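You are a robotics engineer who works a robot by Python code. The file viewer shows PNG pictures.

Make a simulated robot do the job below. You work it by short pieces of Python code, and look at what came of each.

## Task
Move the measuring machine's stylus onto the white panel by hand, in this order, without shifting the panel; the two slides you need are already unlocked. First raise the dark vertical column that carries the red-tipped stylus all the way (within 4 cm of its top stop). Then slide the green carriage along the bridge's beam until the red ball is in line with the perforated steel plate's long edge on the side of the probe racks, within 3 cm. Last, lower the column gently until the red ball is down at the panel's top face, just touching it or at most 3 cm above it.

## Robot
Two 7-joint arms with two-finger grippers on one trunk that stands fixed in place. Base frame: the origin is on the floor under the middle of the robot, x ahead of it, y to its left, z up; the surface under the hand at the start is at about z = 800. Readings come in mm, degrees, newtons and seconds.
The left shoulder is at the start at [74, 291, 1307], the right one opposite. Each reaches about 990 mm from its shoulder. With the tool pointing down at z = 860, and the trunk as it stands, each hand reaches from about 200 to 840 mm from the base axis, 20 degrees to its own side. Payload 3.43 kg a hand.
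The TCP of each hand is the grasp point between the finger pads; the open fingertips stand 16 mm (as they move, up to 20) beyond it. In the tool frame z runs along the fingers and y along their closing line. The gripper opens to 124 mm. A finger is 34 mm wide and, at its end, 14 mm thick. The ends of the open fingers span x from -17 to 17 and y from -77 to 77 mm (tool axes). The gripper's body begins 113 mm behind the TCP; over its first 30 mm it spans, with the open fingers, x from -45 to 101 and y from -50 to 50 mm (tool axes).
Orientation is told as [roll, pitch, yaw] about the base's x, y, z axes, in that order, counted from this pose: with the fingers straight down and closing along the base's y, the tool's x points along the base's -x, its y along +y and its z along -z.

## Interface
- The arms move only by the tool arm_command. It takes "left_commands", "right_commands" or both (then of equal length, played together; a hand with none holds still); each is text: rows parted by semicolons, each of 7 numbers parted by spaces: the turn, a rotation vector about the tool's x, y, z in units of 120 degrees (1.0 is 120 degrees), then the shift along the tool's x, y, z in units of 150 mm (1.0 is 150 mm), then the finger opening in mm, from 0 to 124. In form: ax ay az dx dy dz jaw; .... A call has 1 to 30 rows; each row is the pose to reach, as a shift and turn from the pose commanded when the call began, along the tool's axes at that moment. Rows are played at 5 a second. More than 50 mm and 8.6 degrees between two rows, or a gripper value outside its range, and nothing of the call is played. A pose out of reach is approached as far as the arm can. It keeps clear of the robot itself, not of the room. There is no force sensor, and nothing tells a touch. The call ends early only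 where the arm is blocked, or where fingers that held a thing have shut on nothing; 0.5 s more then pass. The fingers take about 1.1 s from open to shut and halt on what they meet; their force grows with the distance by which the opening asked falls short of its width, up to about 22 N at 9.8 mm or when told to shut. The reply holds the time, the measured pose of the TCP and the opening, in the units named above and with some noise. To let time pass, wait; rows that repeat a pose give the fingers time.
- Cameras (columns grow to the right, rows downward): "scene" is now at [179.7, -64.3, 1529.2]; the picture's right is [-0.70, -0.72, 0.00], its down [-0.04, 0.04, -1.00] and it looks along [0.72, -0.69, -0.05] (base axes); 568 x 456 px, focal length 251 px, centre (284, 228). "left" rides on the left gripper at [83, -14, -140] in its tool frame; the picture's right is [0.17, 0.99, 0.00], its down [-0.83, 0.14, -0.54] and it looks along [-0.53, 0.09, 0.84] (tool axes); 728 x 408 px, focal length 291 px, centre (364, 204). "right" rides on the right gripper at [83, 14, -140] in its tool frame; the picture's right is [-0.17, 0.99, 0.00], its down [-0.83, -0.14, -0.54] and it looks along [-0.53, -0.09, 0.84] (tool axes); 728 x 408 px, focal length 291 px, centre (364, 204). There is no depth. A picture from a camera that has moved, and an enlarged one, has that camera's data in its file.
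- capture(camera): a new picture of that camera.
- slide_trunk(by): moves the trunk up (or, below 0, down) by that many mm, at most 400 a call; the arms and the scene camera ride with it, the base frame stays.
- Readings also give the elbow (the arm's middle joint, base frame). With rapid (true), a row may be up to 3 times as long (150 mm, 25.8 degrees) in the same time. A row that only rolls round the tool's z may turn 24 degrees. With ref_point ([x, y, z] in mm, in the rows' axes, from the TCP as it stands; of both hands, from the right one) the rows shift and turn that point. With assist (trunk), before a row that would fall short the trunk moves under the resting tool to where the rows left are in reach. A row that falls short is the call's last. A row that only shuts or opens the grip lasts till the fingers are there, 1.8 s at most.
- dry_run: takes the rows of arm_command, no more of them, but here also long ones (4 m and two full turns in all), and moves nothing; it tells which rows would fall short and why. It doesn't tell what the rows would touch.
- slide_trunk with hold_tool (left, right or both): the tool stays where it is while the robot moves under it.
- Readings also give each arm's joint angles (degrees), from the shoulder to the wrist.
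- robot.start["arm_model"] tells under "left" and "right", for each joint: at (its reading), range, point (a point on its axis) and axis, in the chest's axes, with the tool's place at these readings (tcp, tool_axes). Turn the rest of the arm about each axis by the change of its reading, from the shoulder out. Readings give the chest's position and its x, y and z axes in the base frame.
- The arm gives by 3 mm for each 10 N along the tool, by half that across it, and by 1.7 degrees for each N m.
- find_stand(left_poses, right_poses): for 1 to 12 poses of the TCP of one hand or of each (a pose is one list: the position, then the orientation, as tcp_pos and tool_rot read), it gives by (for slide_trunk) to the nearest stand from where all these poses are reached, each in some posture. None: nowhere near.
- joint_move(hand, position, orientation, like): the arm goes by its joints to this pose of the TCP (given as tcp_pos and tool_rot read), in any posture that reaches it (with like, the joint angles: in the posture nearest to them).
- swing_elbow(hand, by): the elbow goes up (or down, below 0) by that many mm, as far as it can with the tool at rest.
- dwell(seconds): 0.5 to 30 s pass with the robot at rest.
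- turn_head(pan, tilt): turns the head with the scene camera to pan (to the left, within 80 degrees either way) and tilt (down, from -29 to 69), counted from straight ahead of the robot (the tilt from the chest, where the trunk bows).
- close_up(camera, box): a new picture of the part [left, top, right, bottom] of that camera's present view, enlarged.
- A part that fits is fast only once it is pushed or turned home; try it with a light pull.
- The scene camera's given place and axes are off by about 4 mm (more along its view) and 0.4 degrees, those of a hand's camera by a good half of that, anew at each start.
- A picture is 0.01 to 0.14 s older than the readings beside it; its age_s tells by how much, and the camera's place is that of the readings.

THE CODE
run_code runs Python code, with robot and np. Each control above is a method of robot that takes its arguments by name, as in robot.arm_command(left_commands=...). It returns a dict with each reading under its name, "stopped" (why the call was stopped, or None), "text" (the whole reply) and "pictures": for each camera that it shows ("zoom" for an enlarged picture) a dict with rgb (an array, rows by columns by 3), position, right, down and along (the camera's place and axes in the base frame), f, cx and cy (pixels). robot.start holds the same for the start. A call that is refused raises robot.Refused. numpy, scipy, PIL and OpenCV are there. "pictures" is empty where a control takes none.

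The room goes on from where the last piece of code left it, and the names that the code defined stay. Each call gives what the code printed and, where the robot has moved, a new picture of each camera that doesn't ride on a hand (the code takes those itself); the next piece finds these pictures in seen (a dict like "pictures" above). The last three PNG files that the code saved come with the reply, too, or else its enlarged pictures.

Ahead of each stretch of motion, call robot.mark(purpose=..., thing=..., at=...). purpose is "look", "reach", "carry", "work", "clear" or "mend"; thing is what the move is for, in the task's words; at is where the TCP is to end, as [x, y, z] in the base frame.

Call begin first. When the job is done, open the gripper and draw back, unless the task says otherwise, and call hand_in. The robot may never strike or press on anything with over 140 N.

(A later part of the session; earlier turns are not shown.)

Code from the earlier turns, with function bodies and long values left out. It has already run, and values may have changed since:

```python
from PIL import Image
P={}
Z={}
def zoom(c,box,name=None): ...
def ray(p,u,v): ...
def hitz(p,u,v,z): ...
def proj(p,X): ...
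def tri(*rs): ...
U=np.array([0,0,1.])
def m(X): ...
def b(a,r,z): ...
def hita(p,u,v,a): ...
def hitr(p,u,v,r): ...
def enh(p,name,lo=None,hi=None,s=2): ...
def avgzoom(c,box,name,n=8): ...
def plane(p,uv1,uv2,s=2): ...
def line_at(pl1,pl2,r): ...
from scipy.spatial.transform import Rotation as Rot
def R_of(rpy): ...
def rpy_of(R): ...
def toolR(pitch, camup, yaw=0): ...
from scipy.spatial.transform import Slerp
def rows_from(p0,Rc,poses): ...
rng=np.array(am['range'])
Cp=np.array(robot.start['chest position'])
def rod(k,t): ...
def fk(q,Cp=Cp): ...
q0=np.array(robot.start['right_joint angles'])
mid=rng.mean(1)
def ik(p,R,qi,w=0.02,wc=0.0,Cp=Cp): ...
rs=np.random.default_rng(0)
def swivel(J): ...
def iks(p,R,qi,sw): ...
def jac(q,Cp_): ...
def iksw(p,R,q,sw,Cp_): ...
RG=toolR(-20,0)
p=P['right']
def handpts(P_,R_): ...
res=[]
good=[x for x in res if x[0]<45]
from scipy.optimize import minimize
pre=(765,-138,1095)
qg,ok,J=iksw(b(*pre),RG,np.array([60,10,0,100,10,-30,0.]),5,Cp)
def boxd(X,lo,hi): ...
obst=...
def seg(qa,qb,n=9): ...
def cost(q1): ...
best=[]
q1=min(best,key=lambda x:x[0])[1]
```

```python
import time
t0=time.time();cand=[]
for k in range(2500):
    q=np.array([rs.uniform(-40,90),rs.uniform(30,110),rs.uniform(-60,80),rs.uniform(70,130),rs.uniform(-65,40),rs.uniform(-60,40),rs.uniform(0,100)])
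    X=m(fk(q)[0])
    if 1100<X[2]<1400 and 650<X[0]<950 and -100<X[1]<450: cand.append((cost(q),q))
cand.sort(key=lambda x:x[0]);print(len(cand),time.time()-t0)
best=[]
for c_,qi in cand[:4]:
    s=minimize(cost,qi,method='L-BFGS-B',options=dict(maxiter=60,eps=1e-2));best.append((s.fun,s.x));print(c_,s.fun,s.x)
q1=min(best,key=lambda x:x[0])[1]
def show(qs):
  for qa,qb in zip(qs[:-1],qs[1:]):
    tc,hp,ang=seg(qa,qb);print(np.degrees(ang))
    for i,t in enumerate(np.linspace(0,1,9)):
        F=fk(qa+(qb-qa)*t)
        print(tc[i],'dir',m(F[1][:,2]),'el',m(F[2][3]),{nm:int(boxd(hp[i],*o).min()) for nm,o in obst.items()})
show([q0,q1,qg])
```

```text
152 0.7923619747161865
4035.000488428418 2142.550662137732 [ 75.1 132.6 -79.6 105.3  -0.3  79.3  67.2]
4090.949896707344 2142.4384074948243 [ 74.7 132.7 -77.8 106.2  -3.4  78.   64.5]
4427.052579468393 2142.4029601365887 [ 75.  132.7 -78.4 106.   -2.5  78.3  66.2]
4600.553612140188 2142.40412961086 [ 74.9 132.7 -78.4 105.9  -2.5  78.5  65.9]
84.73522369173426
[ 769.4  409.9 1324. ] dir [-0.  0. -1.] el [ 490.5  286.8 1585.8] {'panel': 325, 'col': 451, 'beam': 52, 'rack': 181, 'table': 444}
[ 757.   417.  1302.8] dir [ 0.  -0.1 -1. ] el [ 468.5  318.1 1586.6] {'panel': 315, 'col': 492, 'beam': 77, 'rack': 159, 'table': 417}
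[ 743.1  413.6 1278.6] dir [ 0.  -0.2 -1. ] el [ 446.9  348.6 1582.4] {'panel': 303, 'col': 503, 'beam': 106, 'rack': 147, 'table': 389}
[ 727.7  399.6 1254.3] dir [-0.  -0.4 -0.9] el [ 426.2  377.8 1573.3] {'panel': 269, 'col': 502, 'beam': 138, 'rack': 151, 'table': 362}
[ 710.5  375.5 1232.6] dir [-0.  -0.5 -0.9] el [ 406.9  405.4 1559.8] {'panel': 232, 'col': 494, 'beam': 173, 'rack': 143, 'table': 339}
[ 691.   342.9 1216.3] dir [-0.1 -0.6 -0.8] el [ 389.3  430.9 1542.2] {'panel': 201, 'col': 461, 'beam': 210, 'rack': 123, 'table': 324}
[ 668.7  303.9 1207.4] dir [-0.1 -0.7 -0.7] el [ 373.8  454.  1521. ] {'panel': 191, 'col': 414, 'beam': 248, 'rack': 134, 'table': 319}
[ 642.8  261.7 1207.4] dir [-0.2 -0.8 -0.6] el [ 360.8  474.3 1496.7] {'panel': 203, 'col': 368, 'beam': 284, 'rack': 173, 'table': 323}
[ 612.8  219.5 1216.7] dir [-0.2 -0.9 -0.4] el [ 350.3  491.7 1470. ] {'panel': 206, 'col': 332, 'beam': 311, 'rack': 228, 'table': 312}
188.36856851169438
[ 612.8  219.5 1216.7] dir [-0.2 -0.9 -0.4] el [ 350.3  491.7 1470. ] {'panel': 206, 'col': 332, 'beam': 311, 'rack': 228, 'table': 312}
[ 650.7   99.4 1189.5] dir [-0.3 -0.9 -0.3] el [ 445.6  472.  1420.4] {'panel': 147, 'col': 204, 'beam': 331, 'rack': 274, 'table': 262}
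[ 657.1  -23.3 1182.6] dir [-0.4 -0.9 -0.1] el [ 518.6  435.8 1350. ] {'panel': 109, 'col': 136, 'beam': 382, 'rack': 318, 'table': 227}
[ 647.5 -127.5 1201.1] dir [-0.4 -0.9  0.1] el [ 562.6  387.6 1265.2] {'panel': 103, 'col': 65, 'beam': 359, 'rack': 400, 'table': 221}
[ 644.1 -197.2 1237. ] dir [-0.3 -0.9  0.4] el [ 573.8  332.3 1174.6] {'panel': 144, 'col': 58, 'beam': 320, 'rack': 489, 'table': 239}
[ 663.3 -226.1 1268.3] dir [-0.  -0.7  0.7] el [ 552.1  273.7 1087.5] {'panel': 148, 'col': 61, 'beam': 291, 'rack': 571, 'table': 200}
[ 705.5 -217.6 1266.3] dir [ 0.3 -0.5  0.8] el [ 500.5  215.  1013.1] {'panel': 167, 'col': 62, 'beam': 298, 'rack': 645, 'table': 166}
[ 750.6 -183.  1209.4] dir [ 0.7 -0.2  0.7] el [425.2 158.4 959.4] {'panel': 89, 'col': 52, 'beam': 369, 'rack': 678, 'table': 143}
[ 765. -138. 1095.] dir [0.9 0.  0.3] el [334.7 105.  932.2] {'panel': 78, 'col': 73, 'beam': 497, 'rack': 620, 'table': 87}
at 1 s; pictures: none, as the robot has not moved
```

```python
way=[(780,-138,1120),(862,-138,1090),(862,-138,1240),(862,-138,1390),(862,-138,1520),(862,-30,1520),(862,80,1520),(862,195,1520),(862,-30,1390),(862,80,1390),(862,195,1380),(862,195,1205),(780,195,1240)]
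sws=[100,115,130,140,150,160,170,180,195]
def wrap(q): return (q-mid+180)%360-180+mid
def marg(q):
    mm=np.minimum(q-rng[:,0],rng[:,1]-q);return mm.min(),mm.argmin()+1
for dz in (0,125):
  for pitch in (15,30,45):
    R=toolR(pitch,1);print('dz',dz,'pitch',pitch,'   ',sws)
    for w_ in way:
        row=[];row2=[]
        for sw in sws:
            q,ok,J=iksw(b(*w_),R,np.array([-20,140,0,90,0,40,0.]),sw,Cp+U*dz);q=wrap(q)
            qb=q.copy();qb[0]+=180;qb[1]=180-q[1];qb[2]+=180;qb=wrap(qb)
            row.append('%d/j%d'%marg(q) if ok else 'x');row2.append('%d/j%d'%marg(qb) if ok else 'x')
        print('   ',w_,' '.join(row),' | ',' '.join(row2))
```

```text
1/j2 -26/j2 -33/j2  |  -58/j1 -61/j1 -57/j1 -53/j1 -48/j1 -43/j1 -37/j1 -31/j1 -20/j1
    (862, 195, 1205) 18/j5 19/j4 18/j4 14/j2 7/j2 0/j2 -5/j2 -11/j2 -19/j2  |  -29/j1 -54/j1 -54/j1 -46/j1 -38/j1 -31/j1 -24/j1 -17/j1 -6/j1
    (780, 195, 1240) 1/j5 4/j4 4/j4 4/j4 -1/j2 -8/j2 -15/j2 -20/j2 -27/j2  |  -34/j1 -49/j1 -61/j1 -55/j1 -48/j1 -41/j1 -34/j1 -26/j1 -14/j1
dz 0 pitch 45     [100, 115, 130, 140, 150, 160, 170, 180, 195]
    (780, -138, 1120) -26/j5 -13/j5 0/j5 0/j2 -6/j2 -13/j2 -21/j2 -29/j2 -41/j2  |  -26/j5 -13/j5 0/j5 8/j3 -2/j3 -11/j3 -20/j3 -29/j3 -24/j3
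    (862, -138, 1090) -9/j5 1/j5 7/j2 2/j2 -3/j2 -9/j2 -16/j2 -24/j2 -35/j2  |  -9/j5 1/j5 12/j5 5/j3 -5/j3 -15/j3 -24/j3 -32/j3 -19/j3
    (862, -138, 1240) -18/j5 -6/j5 4/j2 0/j2 -5/j2 -12/j2 -19/j2 -26/j2 -37/j2  |  -18/j5 -6/j5 5/j5 4/j3 -6/j3 -16/j3 -26/j3 -30/j3 -16/j3
    (862, -138, 1390) -23/j5 -13/j5 -2/j5 -4/j2 -9/j2 -15/j2 -21/j2 -27/j2 -38/j2  |  -23/j5 -13/j5 -2/j5 -2/j1 -6/j1 -13/j3 -24/j3 -31/j3 -14/j3
    (862, -138, 1520) x x x -15/j5 -15/j2 -18/j2 -21/j2 -27/j2 -36/j2  |  x x x -15/j5 -8/j5 -3/j1 -12/j3 -27/j3 -15/j3
    (862, -30, 1520) -26/j5 -17/j5 -7/j5 -4/j2 -9/j2 -14/j2 -20/j2 -27/j2 -36/j2  |  -26/j5 -17/j5 -11/j1 -16/j1 -19/j1 -23/j3 -30/j3 -24/j1 -21/j1
    (862, 80, 1520) -19/j5 -9/j5 3/j2 -2/j2 -8/j2 -15/j2 -22/j2 -28/j2 -36/j2  |  -19/j5 -23/j1 -29/j1 -32/j1 -33/j1 -34/j1 -33/j1 -30/j1 -23/j1
    (862, 195, 1520) -12/j5 0/j5 2/j2 -4/j2 -10/j2 -17/j2 -23/j2 -27/j2 -32/j2  |  -35/j1 -41/j1 -44/j1 -44/j1 -43/j1 -40/j1 -37/j1 -32/j1 -22/j1
    (862, -30, 1390) -19/j5 -7/j5 5/j5 1/j2 -5/j2 -12/j2 -19/j2 -26/j2 -37/j2  |  -19/j5 -7/j5 -14/j1 -19/j1 -21/j1 -29/j3 -26/j3 -22/j1 -18/j1
    (862, 80, 1390) -12/j5 1/j5 9/j2 2/j2 -5/j2 -12/j2 -19/j2 -26/j2 -35/j2  |  -16/j1 -28/j1 -34/j1 -35/j1 -35/j1 -34/j1 -31/j1 -28/j1 -20/j1
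    (862, 195, 1380) -1/j5 12/j5 7/j2 0/j2 -6/j2 -13/j2 -19/j2 -25/j2 -31/j2  |  -49/j1 -52/j1 -50/j1 -48/j1 -45/j1 -40/j1 -35/j1 -29/j1 -19/j1
    (862, 195, 1205) 7/j5 21/j5 19/j2 12/j2 5/j2 -1/j2 -8/j2 -13/j2 -21/j2  |  -52/j1 -59/j1 -50/j1 -44/j1 -38/j1 -32/j1 -26/j1 -19/j1 -9/j1
    (780, 195, 1240) 0/j5 14/j4 11/j2 3/j2 -4/j2 -11/j2 -17/j2 -23/j2 -30/j2  |  -46/j1 -55/j1 -59/j1 -54/j1 -48/j1 -42/j1 -35/j1 -28/j1 -17/j1
dz 125 pitch 15     [100, 115, 130, 140, 150, 160, 170, 180, 195]
    (780, -138, 1120) -94/j5 -72/j5 -50/j5 -38/j5 -28/j5 -19/j2 -25/j2 -32/j2 -42/j2  |  -94/j5 -72/j5 -50/j5 -38/j5 -28/j5 -19/j5 -11/j5 -16/j3 -28/j3
    (862, -138, 1090) -20/j1 -12/j1 -4/j1 -3/j2 -7/j2 -13/j2 -19/j2 -25/j2 -35/j2  |  20/j5 8/j5 0/j5 0/j5 1/j5 -1/j3 -10/j3 -19/j3 -32/j3
    (862, -138, 1240) -54/j5 -30/j5 -17/j5 -10/j5 -6/j2 -12/j2 -19/j2 -26/j2 -37/j2  |  -54/j5 -30/j5 -17/j5 -10/j5 -3/j5 -5/j3 -14/j3 -22/j3 -31/j3
    (862, -138, 1390) -40/j5 -25/j5 -12/j5 -4/j5 -6/j2 -13/j2 -20/j2 -27/j2 -39/j2  |  -40/j5 -25/j5 -12/j5 -4/j5 0/j3 -9/j3 -17/j3 -26/j3 -27/j3
    (862, -138, 1520) -32/j5 -18/j5 -6/j5 -2/j2 -8/j2 -14/j2 -21/j2 -29/j2 -40/j2  |  -32/j5 -18/j5 -6/j5 0/j1 -5/j1 -10/j3 -19/j3 -28/j3 -24/j3
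    (862, -30, 1520) -25/j5 -12/j5 1/j5 4/j2 -3/j2 -10/j2 -19/j2 -27/j2 -39/j2  |  -25/j5 -12/j5 -12/j1 -17/j1 -20/j1 -26/j3 -31/j3 -23/j3 -17/j1
    (862, 80, 1520) -9/j5 5/j5 13/j2 5/j2 -2/j2 -11/j2 -19/j2 -27/j2 -37/j2  |  -20/j1 -34/j1 -38/j1 -38/j1 -37/j1 -35/j1 -32/j1 -28/j1 -20/j1
    (862, 195, 1520) 16/j5 18/j2 7/j2 0/j2 -7/j2 -14/j2 -20/j2 -25/j2 -32/j2  |  -47/j1 -55/j1 -60/j1 -55/j1 -49/j1 -43/j1 -37/j1 -30/j1 -19/j1
    (862, -30, 1390) -36/j5 -21/j5 -7/j5 1/j5 2/j2 -5/j2 -13/j2 -22/j2 -34/j2  |  -36/j5 -21/j5 -7/j5 -4/j3 -13/j3 -22/j3 -30/j3 -28/j3 -17/j3
    (862, 80, 1390) -13/j5 0/j5 13/j5 15/j2 7/j2 -1/j2 -9/j2 -17/j2 -29/j2  |  -13/j5 -16/j1 -25/j3 -32/j3 -26/j3 -21/j3 -17/j1 -13/j1 -6/j1
    (862, 195, 1380) 14/j4 13/j4 13/j4 13/j2 6/j2 0/j2 -6/j2 -11/j2 -19/j2  |  -22/j1 -48/j1 -58/j1 -48/j1 -40/j1 -32/j1 -25/j1 -18/j1 -6/j1
    (862, 195, 1205) 8/j3 20/j4 20/j4 21/j4 21/j4 21/j4 15/j2 8/j2 -2/j2  |  18/j1 -28/j1 -41/j1 -22/j1 -10/j1 -1/j1 5/j1 10/j3 13/j3
    (780, 195, 1240) 2/j3 -1/j5 -24/j5 -14/j5 -3/j5 4/j4 4/j4 -64/j5 -76/j5  |  4/j4 -26/j1 -27/j1 -20/j3 -18/j3 -16/j3 -12/j3 -64/j5 -76/j5
dz 125 pitch 30     [100, 115, 130, 140, 150, 160, 170, 180, 195]
    (780, -138, 1120) -46/j5 -29/j5 -15/j5 -7/j5 -9/j2 -16/j2 -23/j2 -30/j2 -42/j2  |  -46/j5 -29/j5 -15/j5 -7/j5 0/j5 -4/j3 -12/j3 -21/j3 -32/j3
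    (862, -138, 1090) -17/j1 -4/j1 5/j2 0/j2 -4/j2 -10/j2 -17/j2 -24/j2 -34/j2  |  11/j5 10/j5 13/j5 12/j3 1/j3 -7/j3 -16/j3 -25/j3 -28/j3
    (862, -138, 1240) -19/j5 -8/j5 2/j5 1/j2 -4/j2 -11/j2 -18/j2 -25/j2 -37/j2  |  -19/j5 -8/j5 2/j5 8/j3 -1/j3 -11/j3 -20/j3 -28/j3 -24/j3
    (862, -138, 1390) -24/j5 -12/j5 0/j5 0/j2 -6/j2 -12/j2 -20/j2 -27/j2 -39/j2  |  -24/j5 -12/j5 0/j5 6/j1 -3/j3 -13/j3 -22/j3 -31/j3 -21/j3
    (862, -138, 1520) -24/j5 -13/j5 -1/j5 -3/j2 -8/j2 -15/j2 -21/j2 -29/j2 -40/j2  |  -24/j5 -13/j5 -1/j5 -4/j1 -8/j1 -13/j3 -22/j3 -32/j3 -19/j3
    (862, -30, 1520) -19/j5 -6/j5 6/j5 2/j2 -4/j2 -12/j2 -20/j2 -28/j2 -39/j2  |  -19/j5 -6/j5 -16/j1 -21/j1 -24/j1 -29/j3 -28/j3 -24/j1 -20/j1
    (862, 80, 1520) -8/j5 5/j5 10/j2 2/j2 -5/j2 -13/j2 -20/j2 -28/j2 -38/j2  |  -21/j1 -34/j1 -38/j1 -39/j1 -38/j1 -36/j1 -33/j1 -30/j1 -22/j1
    (862, 195, 1520) 7/j5 17/j2 5/j2 -1/j2 -8/j2 -15/j2 -22/j2 -27/j2 -34/j2  |  -60/j1 -61/j1 -57/j1 -53/j1 -49/j1 -43/j1 -38/j1 -31/j1 -21/j1
    (862, -30, 1390) -20/j5 -6/j5 7/j5 7/j2 0/j2 -7/j2 -15/j2 -24/j2 -36/j2  |  -20/j5 -6/j5 -4/j1 -10/j3 -20/j3 -28/j3 -29/j3 -21/j3 -9/j3
    (862, 80, 1390) -7/j5 6/j5 19/j2 11/j2 2/j2 -5/j2 -13/j2 -21/j2 -31/j2  |  -7/j1 -25/j1 -30/j1 -30/j1 -28/j1 -26/j1 -23/j1 -19/j1 -11/j1
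    (862, 195, 1380) 13/j5 20/j4 16/j2 9/j2 2/j2 -4/j2 -10/j2 -16/j2 -24/j2  |  -41/j1 -57/j1 -55/j1 -49/j1 -42/j1 -36/j1 -29/j1 -22/j1 -11/j1
    (862, 195, 1205) 21/j4 20/j4 20/j4 20/j4 20/j4 14/j2 8/j2 1/j2 -7/j2  |  6/j1 -40/j1 -50/j1 -36/j1 -25/j1 -16/j1 -9/j1 -2/j1 8/j1
    (780, 195, 1240) 5/j4 5/j4 4/j4 4/j4 4/j4 4/j4 2/j2 -3/j2 -11/j2  |  2/j1 -36/j1 -60/j1 -47/j1 -36/j1 -27/j1 -18/j1 -9/j1 2/j1
dz 125 pitch 45     [100, 115, 130, 140, 150, 160, 170, 180, 195]
    (780, -138, 1120) -19/j5 -6/j5 4/j5 0/j2 -6/j2 -12/j2 -20/j2 -28/j2 -39/j2  |  -19/j5 -6/j5 4/j5 9/j3 0/j3 -10/j3 -19/j3 -27/j3 -26/j3
    (862, -138, 1090) -11/j1 1/j1 7/j2 3/j2 -2/j2 -8/j2 -15/j2 -22/j2 -33/j2  |  6/j5 12/j5 20/j5 8/j3 -2/j3 -12/j3 -21/j3 -30/j3 -21/j3
    (862, -138, 1240) -11/j5 0/j5 7/j2 2/j2 -3/j2 -10/j2 -17/j2 -24/j2 -35/j2  |  -11/j5 0/j5 10/j5 5/j3 -5/j3 -15/j3 -25/j3 -31/j3 -18/j3
    (862, -138, 1390) -19/j5 -7/j5 4/j2 0/j2 -6/j2 -12/j2 -19/j2 -26/j2 -37/j2  |  -19/j5 -7/j5 4/j5 3/j1 -5/j3 -16/j3 -26/j3 -30/j3 -16/j3
    (862, -138, 1520) -23/j5 -13/j5 -3/j5 -5/j2 -9/j2 -15/j2 -21/j2 -27/j2 -38/j2  |  -23/j5 -13/j5 -3/j5 -2/j1 -6/j1 -13/j3 -24/j3 -31/j3 -14/j3
    (862, -30, 1520) -19/j5 -7/j5 4/j5 1/j2 -5/j2 -12/j2 -19/j2 -27/j2 -37/j2  |  -19/j5 -7/j5 -14/j1 -19/j1 -22/j1 -29/j3 -26/j3 -22/j1 -18/j1
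    (862, 80, 1520) -12/j5 0/j5 9/j2 2/j2 -5/j2 -12/j2 -20/j2 -27/j2 -36/j2  |  -16/j1 -28/j1 -34/j1 -35/j1 -35/j1 -34/j1 -31/j1 -28/j1 -20/j1
    (862, 195, 1520) -2/j5 11/j5 6/j2 0/j2 -7/j2 -14/j2 -20/j2 -25/j2 -31/j2  |  -48/j1 -51/j1 -50/j1 -48/j1 -45/j1 -41/j1 -36/j1 -30/j1 -20/j1
    (862, -30, 1390) -15/j5 -2/j5 11/j5 6/j2 0/j2 -8/j2 -16/j2 -24/j2 -35/j2  |  -15/j5 -2/j5 -8/j1 -12/j1 -22/j3 -31/j3 -25/j3 -17/j3 -10/j1
    (862, 80, 1390) -7/j5 6/j5 17/j2 9/j2 1/j2 -6/j2 -14/j2 -21/j2 -31/j2  |  -9/j1 -25/j1 -30/j1 -31/j3 -29/j1 -27/j1 -24/j1 -20/j1 -12/j1
    (862, 195, 1380) 4/j5 18/j5 15/j2 8/j2 1/j2 -5/j2 -12/j2 -17/j2 -25/j2  |  -60/j1 -57/j1 -51/j1 -46/j1 -41/j1 -35/j1 -29/j1 -23/j1 -13/j1
    (862, 195, 1205) 18/j5 27/j4 26/j4 24/j2 17/j2 10/j2 3/j2 -2/j2 -11/j2  |  -8/j1 -57/j1 -45/j1 -35/j1 -27/j1 -20/j1 -13/j1 -7/j1 3/j1
    (780, 195, 1240) 4/j5 11/j4 10/j4 10/j4 10/j2 3/j2 -3/j2 -9/j2 -17/j2  |  -16/j1 -48/j1 -56/j1 -46/j1 -38/j1 -31/j1 -23/j1 -16/j1 -4/j1
at 1 s; pictures: none, as the robot has not moved
```

```python
def costs(qs):
    c=0
    for k,(qa,qb) in enumerate(zip(qs[:-1],qs[1:])):
        tc,hp,ang=seg(qa,qb)
        c+=np.linalg.norm(np.diff(tc,axis=0),axis=1).sum()+200*ang+0.5*np.linalg.norm(qb-qa)
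        c+=.5*max(0,min(tc[0,2],tc[-1,2])-tc[:,2].min()-28)**2
        for nm,(lo,hi) in obst.items():
            d=boxd(hp[1:],lo,hi).min(1);c+=.1*(np.maximum(0,{'col':70,'beam':60,'table':70}.get(nm,90)-d)**2).sum()
    for q1 in qs[1:]: c+=(np.maximum(0,12-np.minimum(q1-rng[:,0],rng[:,1]-q1))**2).sum()
    return c
def cost2(x):
    q1,q2=x[:7],x[7:]
    P_,R_,J,_=fk(q2);X=m(P_)
    c=costs([q0,q1,q2])+np.linalg.norm(X-[790,-138,1090])+200*Rot.from_matrix(R_@RG.T).magnitude()
    c+=1.0*max(0,abs(swivel(J)-5)-8)**2+.05*max(0,X[0]-780)**2
    return c
best=[];t0=time.time()
for via,pt,yw,sw,end in [((760,200,1250),30,30,90,(765,-100,1150)),((780,100,1250),10,30,60,(765,-138,1110)),((800,300,1250),40,20,100,(770,50,1200))]:
    qa,ok,J=iksw(b(*via),toolR(pt,0,yw),np.array([90,80,-30,110,0,0,60.]),sw,Cp)
    qb,ok2,J=iksw(b(*end),RG,np.array([60,10,0,100,10,-30,0.]),10,Cp)
    s=minimize(cost2,np.r_[qa,qb],method='L-BFGS-B',options=dict(maxiter=60,eps=1e-2));best.append((s.fun,s.x));print(qa,s.fun,s.x,time.time()-t0)
x=min(best,key=lambda x:x[0])[1];show([q0,x[:7],x[7:]])
```

```text
[-70.6  50.5 115.9 131.9 -46.   -5.2 112.9] 1293.6346635260272 [  8.9 118.2  15.1 103.1 -55.6  16.6 124.   38.1  18.5  40.6 128.4 -72.8
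 -49.9  60.2] 4.382866621017456
[-11.   53.4  70.8 139.  -49.9 -32.4  95.9] 1300.9998632912352 [  9.3 118.1  14.6 101.6 -57.3  18.3 116.2  39.5  13.5  41.2 129.6 -72.
 -55.7  53.3] 9.032890319824219
[-86.5  48.4 123.2 117.2 -48.7   3.1 114.3] 1285.0455498041224 [ 15.1 120.4   8.6 103.3 -54.3  20.6 122.6  39.9  18.9  36.7 127.4 -73.2
 -52.9  67.1] 13.916324615478516
30.30964939235569
[ 769.4  409.9 1324. ] dir [-0.  0. -1.] el [ 490.5  286.8 1585.8] {'panel': 325, 'col': 451, 'beam': 52, 'rack': 181, 'table': 444}
[ 780.3  380.  1279.1] dir [-0.  0. -1.] el [ 499.3  293.  1575.1] {'panel': 277, 'col': 424, 'beam': 55, 'rack': 164, 'table': 396}
[ 790.6  343.8 1239.5] dir [-0.1  0.  -1. ] el [ 507.3  299.2 1564.2] {'panel': 235, 'col': 394, 'beam': 78, 'rack': 175, 'table': 356}
[ 799.9  301.2 1206. ] dir [-0.1  0.  -1. ] el [ 514.7  305.4 1553.2] {'panel': 200, 'col': 362, 'beam': 102, 'rack': 208, 'table': 323}
[ 807.4  252.4 1179.7] dir [-0. -0. -1.] el [ 521.3  311.5 1542. ] {'panel': 168, 'col': 322, 'beam': 123, 'rack': 243, 'table': 297}
[ 812.   198.1 1161.9] dir [ 0.  -0.1 -1. ] el [ 527.2  317.7 1530.8] {'panel': 150, 'col': 268, 'beam': 139, 'rack': 274, 'table': 280}
[ 812.8  139.7 1153.9] dir [ 0.1 -0.1 -1. ] el [ 532.5  324.  1519.4] {'panel': 143, 'col': 210, 'beam': 153, 'rack': 316, 'table': 273}
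[ 808.8   79.2 1156.7] dir [ 0.2 -0.2 -1. ] el [ 537.1  330.4 1507.9] {'panel': 145, 'col': 154, 'beam': 166, 'rack': 364, 'table': 275}
[ 799.3   19.  1170.7] dir [ 0.2 -0.3 -0.9] el [ 541.   336.9 1496.3] {'panel': 157, 'col': 111, 'beam': 179, 'rack': 416, 'table': 287}
56.89556542362136
[ 799.3   19.  1170.7] dir [ 0.2 -0.3 -0.9] el [ 541.   336.9 1496.3] {'panel': 157, 'col': 111, 'beam': 179, 'rack': 416, 'table': 287}
[ 803.     7.  1151.7] dir [ 0.3 -0.4 -0.9] el [ 550.5  376.9 1425.3] {'panel': 137, 'col': 104, 'beam': 207, 'rack': 412, 'table': 267}
[ 805.3   -9.  1139.3] dir [ 0.3 -0.5 -0.8] el [ 553.3  399.8 1347. ] {'panel': 126, 'col': 95, 'beam': 240, 'rack': 420, 'table': 256}
[ 806.5  -26.5 1132.8] dir [ 0.4 -0.6 -0.7] el [ 549.3  404.  1265.7] {'panel': 122, 'col': 87, 'beam': 277, 'rack': 436, 'table': 252}
[ 806.8  -43.1 1130.6] dir [ 0.5 -0.7 -0.6] el [ 538.9  389.5 1186. ] {'panel': 120, 'col': 82, 'beam': 315, 'rack': 422, 'table': 249}
[ 805.8  -57.4 1130.4] dir [ 0.5 -0.7 -0.5] el [ 522.2  357.  1112.3] {'panel': 105, 'col': 79, 'beam': 354, 'rack': 414, 'table': 233}
[ 802.4  -69.2 1129.7] dir [ 0.6 -0.7 -0.4] el [ 499.4  308.9 1048.8] {'panel': 94, 'col': 79, 'beam': 388, 'rack': 417, 'table': 220}
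[ 795.6  -79.  1126.1] dir [ 0.7 -0.7 -0.3] el [470.5 248.  999. ] {'panel': 89, 'col': 74, 'beam': 400, 'rack': 433, 'table': 207}
[ 783.5  -88.6 1118. ] dir [ 0.7 -0.6 -0.3] el [435.7 178.5 965.5] {'panel': 92, 'col': 70, 'beam': 414, 'rack': 458, 'table': 195}
at 1 s; pictures: none, as the robot has not moved
```

```python
def cost3(x,w):
    q1,q2=x[:7],x[7:]
    P_,R_,J,_=fk(q2);X=m(P_)
    c=costs([q0,q1,q2])+np.linalg.norm(X-[790,-138,1090])+w*Rot.from_matrix(R_@RG.T).magnitude()
    c+=1.0*max(0,abs(swivel(J)-5)-6)**2+.05*max(0,X[0]-780)**2
    return c
xs={}
x_=x.copy()
for w in (400,800):
    s=minimize(cost3,x_,args=(w,),method='L-BFGS-B',options=dict(maxiter=120,eps=1e-2));x_=s.x;xs[w]=x_;print(w,s.fun,s.x,np.degrees(Rot.from_matrix(fk(x_[7:])[1]@RG.T).magnitude()))
    show([q0,x_[:7],x_[7:]])
```

```text
400 1464.8147505779784 [ 14.3 120.9  12.5 102.6 -60.8  21.3 122.   40.6  16.7  37.6 132.1 -72.7
 -62.1  65.9] 48.43098655424368
27.80809577837073
[ 769.4  409.9 1324. ] dir [-0.  0. -1.] el [ 490.5  286.8 1585.8] {'panel': 325, 'col': 451, 'beam': 52, 'rack': 181, 'table': 444}
[ 779.5  376.9 1280.4] dir [-0.  0. -1.] el [ 499.5  292.2 1575.3] {'panel': 278, 'col': 421, 'beam': 54, 'rack': 167, 'table': 397}
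[ 788.4  338.7 1242.5] dir [-0.1  0.  -1. ] el [ 507.7  297.6 1564.7] {'panel': 238, 'col': 389, 'beam': 75, 'rack': 180, 'table': 359}
[ 795.8  295.4 1211.1] dir [-0.1  0.  -1. ] el [ 515.2  303.1 1554. ] {'panel': 206, 'col': 355, 'beam': 97, 'rack': 214, 'table': 327}
[ 801.5  247.4 1187. ] dir [-0. -0. -1.] el [ 521.9  308.6 1543.3] {'panel': 174, 'col': 318, 'beam': 116, 'rack': 253, 'table': 304}
[ 804.7  195.3 1171.3] dir [ 0. -0. -1.] el [ 527.8  314.3 1532.5] {'panel': 159, 'col': 266, 'beam': 131, 'rack': 284, 'table': 289}
[ 804.8  140.3 1164.8] dir [ 0.1 -0.1 -1. ] el [ 533.1  320.2 1521.6] {'panel': 154, 'col': 213, 'beam': 144, 'rack': 324, 'table': 284}
[ 801.2   83.9 1168.3] dir [ 0.1 -0.2 -1. ] el [ 537.6  326.3 1510.7] {'panel': 158, 'col': 162, 'beam': 156, 'rack': 369, 'table': 288}
[ 793.2   28.3 1182.4] dir [ 0.2 -0.3 -0.9] el [ 541.5  332.7 1499.6] {'panel': 171, 'col': 121, 'beam': 170, 'rack': 417, 'table': 301}
65.01906368178656
[ 793.2   28.3 1182.4] dir [ 0.2 -0.3 -0.9] el [ 541.5  332.7 1499.6] {'panel': 171, 'col': 121, 'beam': 170, 'rack': 417, 'table': 301}
[ 800.4   19.1 1160.1] dir [ 0.3 -0.4 -0.9] el [ 550.9  375.4 1427.3] {'panel': 148, 'col': 113, 'beam': 197, 'rack': 405, 'table': 278}
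[ 805.4    3.7 1145.5] dir [ 0.4 -0.5 -0.8] el [ 553.1  399.9 1347. ] {'panel': 136, 'col': 101, 'beam': 232, 'rack': 409, 'table': 266}
[ 808.7  -14.  1138.5] dir [ 0.4 -0.6 -0.7] el [ 548.6  404.5 1263.4] {'panel': 133, 'col': 88, 'beam': 272, 'rack': 424, 'table': 263}
[ 810.4  -30.8 1137.7] dir [ 0.5 -0.6 -0.6] el [ 537.4  388.9 1181.5] {'panel': 131, 'col': 78, 'beam': 313, 'rack': 425, 'table': 258}
[ 810.   -44.2 1140.1] dir [ 0.6 -0.6 -0.5] el [ 519.9  354.2 1106.3] {'panel': 116, 'col': 71, 'beam': 354, 'rack': 418, 'table': 241}
[ 806.5  -53.4 1142.4] dir [ 0.7 -0.6 -0.4] el [ 496.   302.8 1042.3] {'panel': 107, 'col': 69, 'beam': 379, 'rack': 423, 'table': 228}
[ 798.4  -58.9 1141.3] dir [ 0.8 -0.6 -0.3] el [466.  238.4 993.2] {'panel': 105, 'col': 69, 'beam': 389, 'rack': 441, 'table': 217}
[ 783.9  -62.8 1134.5] dir [ 0.8 -0.5 -0.3] el [429.9 165.3 961.8] {'panel': 113, 'col': 76, 'beam': 402, 'rack': 470, 'table': 208}
800 1685.3727043120793 [-11.8 102.3  49.7  74.3 -74.2   7.4  89.1  28.2  -1.8  57.7 133.3 -13.7
 -22.1   7.4] 0.013259547411649456
43.340742246555145
[ 769.4  409.9 1324. ] dir [-0.  0. -1.] el [ 490.5  286.8 1585.8] {'panel': 325, 'col': 451, 'beam': 52, 'rack': 181, 'table': 444}
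[ 799.9  365.8 1268.6] dir [-0.  0. -1.] el [ 516.3  288.7 1561. ] {'panel': 263, 'col': 408, 'beam': 52, 'rack': 173, 'table': 386}
[ 824.   319.2 1219.5] dir [-0. -0. -1.] el [ 537.9  292.3 1534.8] {'panel': 212, 'col': 371, 'beam': 86, 'rack': 199, 'table': 336}
[ 843.1  271.8 1178.9] dir [-0. -0. -1.] el [ 555.2  297.7 1507.9] {'panel': 168, 'col': 340, 'beam': 117, 'rack': 222, 'table': 296}
[ 859.5  225.8 1149.2] dir [ 0.  -0.1 -1. ] el [ 568.3  305.3 1480.7] {'panel': 137, 'col': 294, 'beam': 139, 'rack': 238, 'table': 267}
[ 875.   184.2 1131.8] dir [ 0.1 -0.1 -1. ] el [ 577.1  315.1 1453.7] {'panel': 120, 'col': 249, 'beam': 153, 'rack': 262, 'table': 250}
[ 891.4  150.6 1127.5] dir [ 0.2 -0.2 -1. ] el [ 581.8  327.2 1427.3] {'panel': 118, 'col': 210, 'beam': 160, 'rack': 286, 'table': 248}
[ 910.   128.6 1136.2] dir [ 0.2 -0.3 -0.9] el [ 582.2  341.6 1401.8] {'panel': 126, 'col': 182, 'beam': 160, 'rack': 303, 'table': 256}
[ 930.6  122.2 1156.7] dir [ 0.4 -0.3 -0.9] el [ 578.3  358.1 1377.5] {'panel': 148, 'col': 169, 'beam': 156, 'rack': 311, 'table': 278}
108.34738510118667
[ 930.6  122.2 1156.7] dir [ 0.4 -0.3 -0.9] el [ 578.3  358.1 1377.5] {'panel': 148, 'col': 169, 'beam': 156, 'rack': 311, 'table': 278}
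[ 934.5  129.3 1146.1] dir [ 0.5 -0.5 -0.8] el [ 550.3  406.3 1313. ] {'panel': 139, 'col': 178, 'beam': 208, 'rack': 286, 'table': 269}
[ 932.8  128.3 1145.5] dir [ 0.6 -0.6 -0.6] el [ 516.8  432.3 1239.2] {'panel': 135, 'col': 178, 'beam': 270, 'rack': 283, 'table': 265}
[ 925.9  125.2 1155.4] dir [ 0.7 -0.7 -0.4] el [ 480.   434.3 1161.8] {'panel': 107, 'col': 172, 'beam': 337, 'rack': 260, 'table': 237}
[ 913.4  125.7 1173.4] dir [ 0.8 -0.6 -0.2] el [ 441.7  412.2 1086.9] {'panel': 92, 'col': 168, 'beam': 363, 'rack': 251, 'table': 222}
[ 894.6  133.5 1194.7] dir [ 0.8 -0.6  0.1] el [ 403.2  367.7 1020.6] {'panel': 87, 'col': 170, 'beam': 366, 'rack': 278, 'table': 217}
[ 868.9  149.6 1213.4] dir [ 0.9 -0.4  0.2] el [365.1 304.7 968.5] {'panel': 86, 'col': 182, 'beam': 364, 'rack': 309, 'table': 216}
[ 836.   171.9 1224.1] dir [ 0.9 -0.2  0.3] el [327.3 228.2 935. ] {'panel': 89, 'col': 203, 'beam': 358, 'rack': 310, 'table': 217}
[ 796.1  196.1 1222.9] dir [ 0.9 -0.   0.3] el [289.4 144.4 922.8] {'panel': 103, 'col': 231, 'beam': 368, 'rack': 297, 'table': 215}
at 1 s; pictures: none, as the robot has not moved
```

```python
x=xs[400];show([x[7:],qg])
# Cartesian last leg, least joint motion
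Pa,Ra,J,_=fk(x[7:]);sl=Slerp([0,1],Rot.from_matrix([Ra,RG]));q=x[7:].copy()
for t in np.linspace(0,1,11)[1:]:
    q,e=ik(Pa+(b(*pre)-Pa)*t,sl(t).as_matrix(),q,w=0.03);J=fk(q)[2];print(q,round(e,1),round(swivel(J)))
def cost4(x): return costs([q0,x[:7],x[7:],qg])
s=minimize(cost4,x,method='L-BFGS-B',options=dict(maxiter=150,eps=1e-2));x3=s.x;print(s.fun,x3);show([q0,x3[:7],x3[7:],qg])
```

```text
86.07442066042064
[ 783.9  -62.8 1134.5] dir [ 0.8 -0.5 -0.3] el [429.9 165.3 961.8] {'panel': 113, 'col': 76, 'beam': 402, 'rack': 470, 'table': 208}
[ 778.4 -128.2 1152.5] dir [ 0.7 -0.6 -0.2] el [420.  156.9 956.9] {'panel': 105, 'col': 29, 'beam': 394, 'rack': 498, 'table': 212}
[ 778.2 -174.7 1172.3] dir [ 0.7 -0.7 -0.1] el [409.5 148.6 952.3] {'panel': 98, 'col': 0, 'beam': 389, 'rack': 532, 'table': 212}
[ 784.5 -202.5 1186.4] dir [ 0.7 -0.7  0.1] el [398.4 140.5 947.9] {'panel': 97, 'col': 0, 'beam': 389, 'rack': 569, 'table': 209}
[ 794.9 -213.4 1189. ] dir [ 0.8 -0.6  0.2] el [386.6 132.7 944. ] {'panel': 100, 'col': 6, 'beam': 391, 'rack': 608, 'table': 200}
[ 804.  -209.8 1178.1] dir [ 0.8 -0.5  0.3] el [374.3 125.2 940.4] {'panel': 94, 'col': 0, 'beam': 398, 'rack': 648, 'table': 182}
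[ 805.4 -194.2 1155.3] dir [ 0.9 -0.4  0.3] el [361.5 118.1 937.2] {'panel': 78, 'col': 0, 'beam': 422, 'rack': 689, 'table': 156}
[ 793.6 -169.3 1125.4] dir [ 0.9 -0.2  0.3] el [348.3 111.3 934.4] {'panel': 63, 'col': 13, 'beam': 457, 'rack': 658, 'table': 121}
[ 765. -138. 1095.] dir [0.9 0.  0.3] el [334.7 105.  932.2] {'panel': 78, 'col': 73, 'beam': 497, 'rack': 620, 'table': 87}
[ 37.1   3.2  35.5 132.9 -40.4 -63.4  27.7] 0.1 -1
[ 37.2  -9.2  32.7 132.5 -15.7 -58.3  -4. ] 0.1 -14
[ 37.2 -16.6  31.1 131.2  -5.4 -50.  -18.7] 0.0 -22
[ 36.6 -21.3  29.7 129.2  -0.8 -40.7 -25.8] 0.0 -27
[ 34.9 -23.   26.7 126.5   3.5 -31.1 -29. ] 0.0 -28
[ 33.2 -23.   22.8 123.2   7.9 -21.5 -30.4] 0.0 -28
[ 32.3 -23.   19.9 119.4  11.3 -12.1 -31. ] 0.0 -29
[ 32.2 -23.   17.8 115.1  14.   -2.9 -31.1] 0.0 -29
[ 32.9 -23.   16.3 110.4  16.4   6.2 -30.8] 0.0 -30
[ 34.1 -23.   15.4 105.2  18.6  15.  -30.1] 0.0 -31
1743.3405782196833 [ 13.6 135.7 -29.9 115.8  17.6  21.5 132.7  16.7  23.8 -18.  131.4  39.1
 -24.2  11.4]
65.06903240435075
[ 769.4  409.9 1324. ] dir [-0.  0. -1.] el [ 490.5  286.8 1585.8] {'panel': 325, 'col': 451, 'beam': 52, 'rack': 181, 'table': 444}
[ 787.7  399.4 1282.2] dir [-0.   0.1 -1. ] el [ 494.1  287.2 1582.5] {'panel': 280, 'col': 433, 'beam': 61, 'rack': 157, 'table': 400}
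[ 808.2  373.5 1239.6] dir [ 0.   0.1 -1. ] el [ 497.7  287.7 1579.1] {'panel': 230, 'col': 414, 'beam': 89, 'rack': 157, 'table': 356}
[ 825.3  330.1 1197.7] dir [ 0.  0. -1.] el [ 501.2  288.2 1575.8] {'panel': 183, 'col': 395, 'beam': 121, 'rack': 190, 'table': 313}
[ 833.6  270.  1159.9] dir [ 0.1 -0.1 -1. ] el [ 504.7  288.7 1572.3] {'panel': 145, 'col': 347, 'beam': 155, 'rack': 207, 'table': 275}
[ 828.4  196.2 1130.6] dir [ 0.1 -0.2 -1. ] el [ 508.   289.3 1568.9] {'panel': 119, 'col': 275, 'beam': 188, 'rack': 242, 'table': 249}
[ 807.5  114.1 1114.3] dir [ 0.1 -0.4 -0.9] el [ 511.3  289.9 1565.5] {'panel': 101, 'col': 203, 'beam': 220, 'rack': 302, 'table': 231}
[ 771.3   30.8 1114.9] dir [ 0.1 -0.5 -0.8] el [ 514.4  290.4 1562. ] {'panel': 94, 'col': 160, 'beam': 252, 'rack': 375, 'table': 224}
[ 722.8  -46.3 1134.8] dir [ 0.1 -0.7 -0.7] el [ 517.5  291.1 1558.5] {'panel': 102, 'col': 98, 'beam': 282, 'rack': 445, 'table': 232}
95.74785833840632
[ 722.8  -46.3 1134.8] dir [ 0.1 -0.7 -0.7] el [ 517.5  291.1 1558.5] {'panel': 102, 'col': 98, 'beam': 282, 'rack': 445, 'table': 232}
[ 707.9  -76.9 1115.8] dir [ 0.1 -0.8 -0.5] el [ 544.   342.5 1485.9] {'panel': 87, 'col': 71, 'beam': 349, 'rack': 405, 'table': 217}
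[ 695.6 -105.1 1109. ] dir [ 0.1 -0.9 -0.3] el [ 555.7  381.  1402.2] {'panel': 91, 'col': 67, 'beam': 419, 'rack': 393, 'table': 179}
[ 687.7 -127.5 1110.5] dir [ 0.2 -1.  -0.1] el [ 552.1  404.2 1312.4] {'panel': 87, 'col': 72, 'beam': 451, 'rack': 408, 'table': 156}
[ 684.2 -142.4 1115.7] dir [ 0.3 -0.9  0. ] el [ 533.3  410.8 1221.8] {'panel': 91, 'col': 74, 'beam': 470, 'rack': 442, 'table': 143}
[ 684.1 -149.5 1119.6] dir [ 0.5 -0.9  0.2] el [ 500.6  400.4 1135.7] {'panel': 100, 'col': 75, 'beam': 486, 'rack': 487, 'table': 134}
[ 685.  -150.5 1118.6] dir [ 0.6 -0.8  0.2] el [ 455.7  373.6 1059. ] {'panel': 113, 'col': 78, 'beam': 489, 'rack': 539, 'table': 127}
[ 683.8 -148.3 1110.5] dir [ 0.7 -0.6  0.2] el [401.2 332.1 996.3] {'panel': 118, 'col': 86, 'beam': 500, 'rack': 594, 'table': 122}
[ 677.4 -146.4 1095.1] dir [ 0.8 -0.5  0.1] el [340.2 278.5 951.4] {'panel': 101, 'col': 102, 'beam': 513, 'rack': 649, 'table': 115}
39.80811673935052
[ 677.4 -146.4 1095.1] dir [ 0.8 -0.5  0.1] el [340.2 278.5 951.4] {'panel': 101, 'col': 102, 'beam': 513, 'rack': 649, 'table': 115}
[ 696.9 -143.9 1096. ] dir [ 0.9 -0.5  0.1] el [339.1 258.2 944.7] {'panel': 99, 'col': 87, 'beam': 505, 'rack': 647, 'table': 111}
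[ 714.1 -141.1 1096.3] dir [ 0.9 -0.4  0.2] el [338.2 237.2 939.1] {'panel': 99, 'col': 77, 'beam': 500, 'rack': 641, 'table': 107}
[ 728.8 -138.5 1096.3] dir [ 0.9 -0.3  0.2] el [337.5 215.8 934.7] {'panel': 100, 'col': 71, 'beam': 496, 'rack': 634, 'table': 103}
[ 741.1 -136.4 1095.9] dir [ 0.9 -0.3  0.3] el [336.9 194.  931.6] {'panel': 98, 'col': 68, 'beam': 495, 'rack': 628, 'table': 99}
[ 750.8 -135.  1095.4] dir [ 0.9 -0.2  0.3] el [336.4 171.9 929.8] {'panel': 88, 'col': 68, 'beam': 494, 'rack': 624, 'table': 95}
[ 758.  -134.7 1095. ] dir [ 0.9 -0.1  0.3] el [335.9 149.7 929.3] {'panel': 82, 'col': 69, 'beam': 494, 'rack': 621, 'table': 91}
[ 762.7 -135.6 1094.8] dir [ 0.9 -0.1  0.3] el [335.3 127.3 930.1] {'panel': 79, 'col': 70, 'beam': 495, 'rack': 620, 'table': 89}
[ 765. -138. 1095.] dir [0.9 0.  0.3] el [334.7 105.  932.2] {'panel': 78, 'col': 73, 'beam': 497, 'rack': 620, 'table': 87}
at 1 s; pictures: none, as the robot has not moved
```

```python
def elb(qs):
    c=0
    for qa,qb in zip(qs[:-1],qs[1:]):
        for t in np.linspace(0,1,7):
            E=fk(qa+(qb-qa)*t)[2][3];c+=.02*max(0,min(130-E[0],1200-E[2]))**2
    return c
def cost5(x): 
    qs=[q0]+list(x.reshape(-1,7))+[qg];return costs(qs)+elb(qs)
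s=minimize(cost5,x3,method='L-BFGS-B',options=dict(maxiter=120,eps=1e-2));x5=s.x;print(s.fun,x5);show([q0,x5[:7],x5[7:],qg])
for qi in ([15,90,-10,125,10,0,80],[30,130,-20,120,10,20,120],[45,125,-40,125,10,40,90]):
    s=minimize(cost5,np.array(qi,float),method='L-BFGS-B',options=dict(maxiter=80,eps=1e-2));print(s.fun,s.x)
show([q0,s.x,qg])
zoom('right',[250,0,728,200],'zi');
```

```text
1773.219612056977 [ 35.7 136.3 -31.2 117.9 -14.4  30.2 123.   34.9  42.2 -50.7 125.8  71.7
 -16.4   9.4]
39.26389647096882
[ 769.4  409.9 1324. ] dir [-0.  0. -1.] el [ 490.5  286.8 1585.8] {'panel': 325, 'col': 451, 'beam': 52, 'rack': 181, 'table': 444}
[ 773.2  398.6 1291.3] dir [-0.  0. -1.] el [ 484.4  296.4 1586. ] {'panel': 292, 'col': 443, 'beam': 62, 'rack': 162, 'table': 410}
[ 779.4  377.1 1260. ] dir [-0.  0. -1.] el [ 478.4  306.  1585.8] {'panel': 258, 'col': 432, 'beam': 82, 'rack': 159, 'table': 379}
[ 785.5  344.6 1231.3] dir [ 0. -0. -1.] el [ 472.4  315.5 1585.1] {'panel': 225, 'col': 420, 'beam': 105, 'rack': 178, 'table': 350}
[ 788.9  300.8 1206.8] dir [ 0.1 -0.1 -1. ] el [ 466.4  324.9 1584. ] {'panel': 201, 'col': 379, 'beam': 129, 'rack': 214, 'table': 326}
[ 786.6  246.9 1188.5] dir [ 0.1 -0.1 -1. ] el [ 460.6  334.2 1582.4] {'panel': 177, 'col': 328, 'beam': 154, 'rack': 229, 'table': 307}
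[ 775.9  185.3 1178.1] dir [ 0.1 -0.3 -1. ] el [ 454.8  343.3 1580.5] {'panel': 165, 'col': 275, 'beam': 179, 'rack': 263, 'table': 295}
[ 754.7  119.1 1177. ] dir [ 0.1 -0.4 -0.9] el [ 449.1  352.4 1578.1] {'panel': 161, 'col': 229, 'beam': 206, 'rack': 313, 'table': 291}
[ 721.9   52.5 1185.7] dir [ 0.1 -0.5 -0.8] el [ 443.5  361.2 1575.3] {'panel': 164, 'col': 201, 'beam': 233, 'rack': 373, 'table': 294}
127.4650005849994
[ 721.9   52.5 1185.7] dir [ 0.1 -0.5 -0.8] el [ 443.5  361.2 1575.3] {'panel': 164, 'col': 201, 'beam': 233, 'rack': 373, 'table': 294}
[ 713.7  -11.  1157.1] dir [ 0.1 -0.7 -0.7] el [ 485.3  389.1 1512.8] {'panel': 139, 'col': 118, 'beam': 279, 'rack': 416, 'table': 269}
[ 701.2  -69.2 1148. ] dir [ 0.1 -0.9 -0.5] el [ 517.8  406.3 1441.6] {'panel': 123, 'col': 67, 'beam': 343, 'rack': 397, 'table': 245}
[ 690.1 -115.4 1153.9] dir [ 0.1 -1.  -0.2] el [ 539.7  411.9 1364.7] {'panel': 98, 'col': 68, 'beam': 401, 'rack': 395, 'table': 211}
[ 684.1 -145.7 1166.6] dir [ 0.2 -1.   0. ] el [ 549.9  405.9 1285.4] {'panel': 89, 'col': 74, 'beam': 422, 'rack': 422, 'table': 189}
[ 684.  -160.1 1176.4] dir [ 0.3 -0.9  0.2] el [ 548.   388.5 1207.3] {'panel': 87, 'col': 75, 'beam': 409, 'rack': 468, 'table': 176}
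[ 687.2 -161.8 1174.6] dir [ 0.5 -0.8  0.4] el [ 534.1  360.5 1133.5] {'panel': 87, 'col': 76, 'beam': 412, 'rack': 525, 'table': 163}
[ 688.  -157.1 1155.5] dir [ 0.7 -0.6  0.4] el [ 508.8  323.2 1067.4] {'panel': 99, 'col': 82, 'beam': 438, 'rack': 590, 'table': 144}
[ 678.8 -153.3 1118.5] dir [ 0.8 -0.5  0.3] el [ 473.2  278.1 1011.8] {'panel': 135, 'col': 101, 'beam': 485, 'rack': 652, 'table': 118}
35.79614736422855
[ 678.8 -153.3 1118.5] dir [ 0.8 -0.5  0.3] el [ 473.2  278.1 1011.8] {'panel': 135, 'col': 101, 'beam': 485, 'rack': 652, 'table': 118}
[ 690.5 -158.1 1128.8] dir [ 0.8 -0.4  0.3] el [459.1 257.5 994.5] {'panel': 125, 'col': 92, 'beam': 473, 'rack': 659, 'table': 124}
[ 702.6 -160.1 1136.1] dir [ 0.9 -0.4  0.4] el [443.9 236.4 979.2] {'panel': 114, 'col': 85, 'beam': 463, 'rack': 658, 'table': 127}
[ 715.  -159.6 1139.8] dir [ 0.9 -0.3  0.4] el [427.6 214.9 965.9] {'panel': 104, 'col': 78, 'beam': 458, 'rack': 654, 'table': 129}
[ 727.2 -157.1 1139.7] dir [ 0.9 -0.2  0.4] el [410.5 193.  954.8] {'panel': 95, 'col': 72, 'beam': 455, 'rack': 648, 'table': 128}
[ 738.8 -153.2 1135.2] dir [ 0.9 -0.2  0.4] el [392.5 170.9 945.9] {'panel': 87, 'col': 69, 'beam': 457, 'rack': 641, 'table': 123}
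[ 749.4 -148.3 1126.3] dir [ 0.9 -0.1  0.4] el [373.8 148.8 939.1] {'panel': 82, 'col': 68, 'beam': 464, 'rack': 634, 'table': 115}
[ 758.3 -143.1 1112.9] dir [ 0.9 -0.1  0.4] el [354.5 126.8 934.5] {'panel': 78, 'col': 69, 'beam': 477, 'rack': 627, 'table': 102}
[ 765. -138. 1095.] dir [0.9 0.  0.3] el [334.7 105.  932.2] {'panel': 78, 'col': 73, 'beam': 497, 'rack': 620, 'table': 87}
2129.9115454961484 [ 62.8 136.1 -84.4 111.9  27.7  61.   95.8]
2129.9114821204194 [ 62.8 136.1 -84.4 111.9  27.7  61.   95.9]
2129.9116367660595 [ 62.8 136.1 -84.4 111.9  27.7  61.   95.9]
73.14193121636765
[ 769.4  409.9 1324. ] dir [-0.  0. -1.] el [ 490.5  286.8 1585.8] {'panel': 325, 'col': 451, 'beam': 52, 'rack': 181, 'table': 444}
[ 763.9  426.3 1297.1] dir [ 0. -0. -1.] el [ 472.2  311.7 1587.4] {'panel': 308, 'col': 487, 'beam': 76, 'rack': 151, 'table': 414}
[ 756.8  429.1 1266.1] dir [ 0.  -0.1 -1. ] el [ 454.   336.3 1585.8] {'panel': 287, 'col': 513, 'beam': 106, 'rack': 127, 'table': 381}
[ 747.2  417.4 1234.2] dir [ 0.  -0.2 -1. ] el [ 436.1  360.3 1581. ] {'panel': 262, 'col': 509, 'beam': 142, 'rack': 122, 'table': 347}
[ 734.3  391.2 1205.4] dir [ 0.  -0.3 -0.9] el [ 418.6  383.5 1573.2] {'panel': 225, 'col': 493, 'beam': 182, 'rack': 134, 'table': 316}
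[ 717.4  352.3 1184.2] dir [ 0.  -0.5 -0.9] el [ 402.   405.7 1562.4] {'panel': 182, 'col': 467, 'beam': 224, 'rack': 111, 'table': 294}
[ 696.   303.8 1175. ] dir [ 0.  -0.6 -0.8] el [ 386.2  426.6 1548.9] {'panel': 157, 'col': 427, 'beam': 264, 'rack': 128, 'table': 285}
[ 669.8  250.7 1181. ] dir [ 0.  -0.8 -0.6] el [ 371.6  446.  1532.9] {'panel': 165, 'col': 370, 'beam': 300, 'rack': 176, 'table': 293}
[ 638.6  199.1 1203.9] dir [-0.  -0.9 -0.5] el [ 358.3  463.9 1514.6] {'panel': 198, 'col': 322, 'beam': 331, 'rack': 238, 'table': 298}
175.72412077731323
[ 638.6  199.1 1203.9] dir [-0.  -0.9 -0.5] el [ 358.3  463.9 1514.6] {'panel': 198, 'col': 322, 'beam': 331, 'rack': 238, 'table': 298}
[ 664.8   85.4 1181.1] dir [-0.1 -1.  -0.3] el [ 447.8  459.2 1448.5] {'panel': 132, 'col': 193, 'beam': 369, 'rack': 264, 'table': 250}
[ 667.8  -23.1 1178.9] dir [-0.2 -1.  -0. ] el [ 515.2  436.3 1364.4] {'panel': 101, 'col': 114, 'beam': 398, 'rack': 303, 'table': 210}
[ 662.8 -111.1 1197.9] dir [-0.2 -1.   0.3] el [ 554.7  398.4 1269.8] {'panel': 89, 'col': 98, 'beam': 367, 'rack': 386, 'table': 200}
[ 665.5 -168.4 1227.5] dir [-0.1 -0.8  0.5] el [ 563.2  348.9 1173.2] {'panel': 107, 'col': 65, 'beam': 331, 'rack': 476, 'table': 210}
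[ 685.5 -192.4 1249.3] dir [ 0.2 -0.7  0.7] el [ 541.   291.6 1083.6] {'panel': 140, 'col': 64, 'beam': 312, 'rack': 562, 'table': 172}
[ 720.2 -188.  1242.3] dir [ 0.4 -0.5  0.8] el [ 491.4  229.9 1009.2] {'panel': 126, 'col': 67, 'beam': 329, 'rack': 639, 'table': 148}
[ 754.6 -165.4 1191.5] dir [ 0.7 -0.2  0.6] el [420.  166.8 957.1] {'panel': 68, 'col': 49, 'beam': 392, 'rack': 657, 'table': 135}
[ 765. -138. 1095.] dir [0.9 0.  0.3] el [334.7 105.  932.2] {'panel': 78, 'col': 73, 'beam': 497, 'rack': 620, 'table': 87}
zi (408, 728, 3) {'position': array([ 172.2, -820. , 1463.1]), 'right': array([0.2, 1. , 0. ]), 'down': array([ 0.8, -0.1,  0.5]), 'along': array([ 0.5, -0.1, -0.8]), 'f': 443.6, 'cx': 173.6, 'cy': 310.7, 'age_s': 0.116}
at 1 s; pictures: zi.png
```

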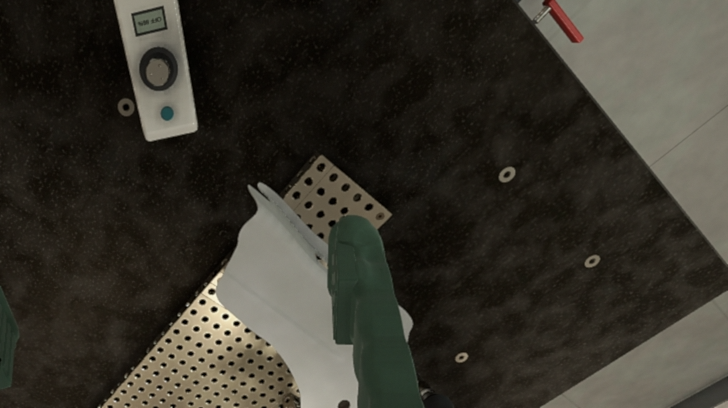

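```python
zoom('right',[570,0,660,50],'zj');zoom('scene',[255,390,345,456],'zk')
print(m(hitz(Z['zi'],560,20,790)),m(hitz(Z['zi'],600,105,790)))
```

```text
zj (408, 728, 3) {'position': array([ 172.2, -820. , 1463.1]), 'right': array([0.2, 1. , 0. ]), 'down': array([ 0.8, -0.1,  0.5]), 'along': array([ 0.5, -0.1, -0.8]), 'f': 2355.7, 'cx': -1666.3, 'cy': 1650.1, 'age_s': 0.116}
zk (456, 568, 3) {'position': array([ 171.5,  -69.5, 1481.8]), 'right': array([-0.8, -0.6,  0. ]), 'down': array([-0.3,  0.4, -0.8]), 'along': array([ 0.5, -0.7, -0.5]), 'f': 1585.2, 'cx': 183.0, 'cy': -982.9, 'age_s': 0.126}
[410.6  62.3 790. ] [431.9 -78.2 790. ]
at 1 s; pictures: zj.png, zk.png
```

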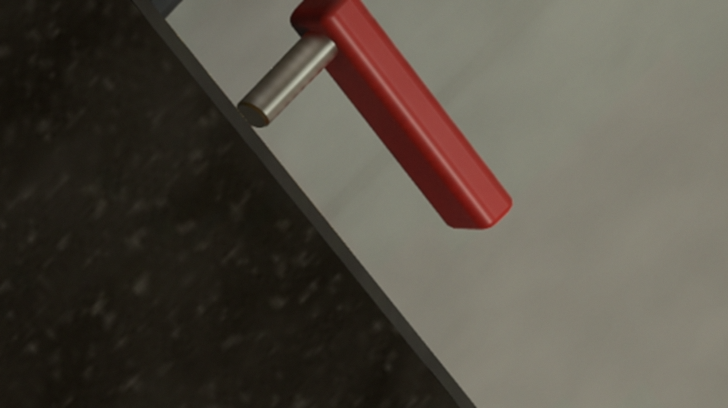

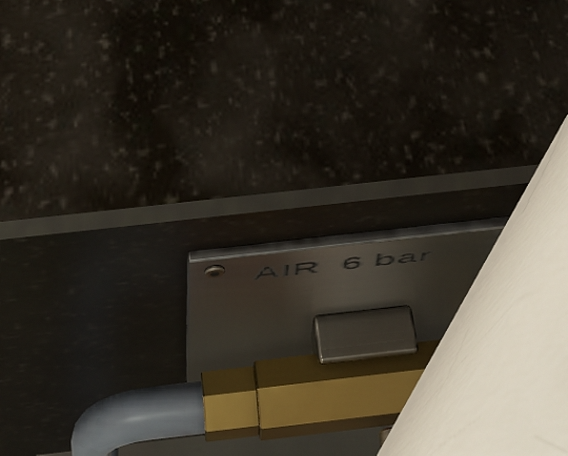

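```python
def fl(v): return [float(x) for x in v]
def st(r):
    print('t',r['t'],'stopped',r['stopped'],'tcp(m)',m(r['right_tcp_pos']),'rot',r['right_tool_rot'],'gap',r['right_finger_gap'],'q',r['right_joint angles'],'el',m(r['right_elbow']),'chest',r['chest position'])
robot.mark(purpose='reach',thing='dark vertical column',at=fl(b(*pre)))
WP=[]
for qv in (x5[:7],x5[7:],qg):
    P_,R_,_,_=fk(qv)
    if qv is qg: P_,R_=b(*pre),RG
    r=robot.joint_move(hand='right',position=fl(P_),orientation=fl(rpy_of(R_)),like=fl(qv));st(r)
    WP.append(robot.capture(camera='right')['pictures']['right'])
    if r['stopped'] or np.abs(np.array(r['right_joint angles'])-qv).max()>8:
        print('differs',qv);break
Image.fromarray(WP[0]['rgb']).save('w0.png');Image.fromarray(WP[-1]['rgb']).save('w2.png')
```

```text
t 4.3 stopped None tcp(m) [ 722.9   52.9 1187. ] rot [11.8, -29.8, 5.7] gap 124.1 q [37.0, 134.6, -30.0, 117.9, -17.9, 29.8, 122.2] el [ 445.2  367.6 1567.1] chest [57.3, 0.8, 1317.1]
Traceback (most recent call last):
  File "code23", line 10, in <module>
    r=robot.joint_move(hand='right',position=fl(P_),orientation=fl(rpy_of(R_)),like=fl(qv));st(r)
Refused: it found no way there; nothing moved
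at 4 s; pictures: scene
```

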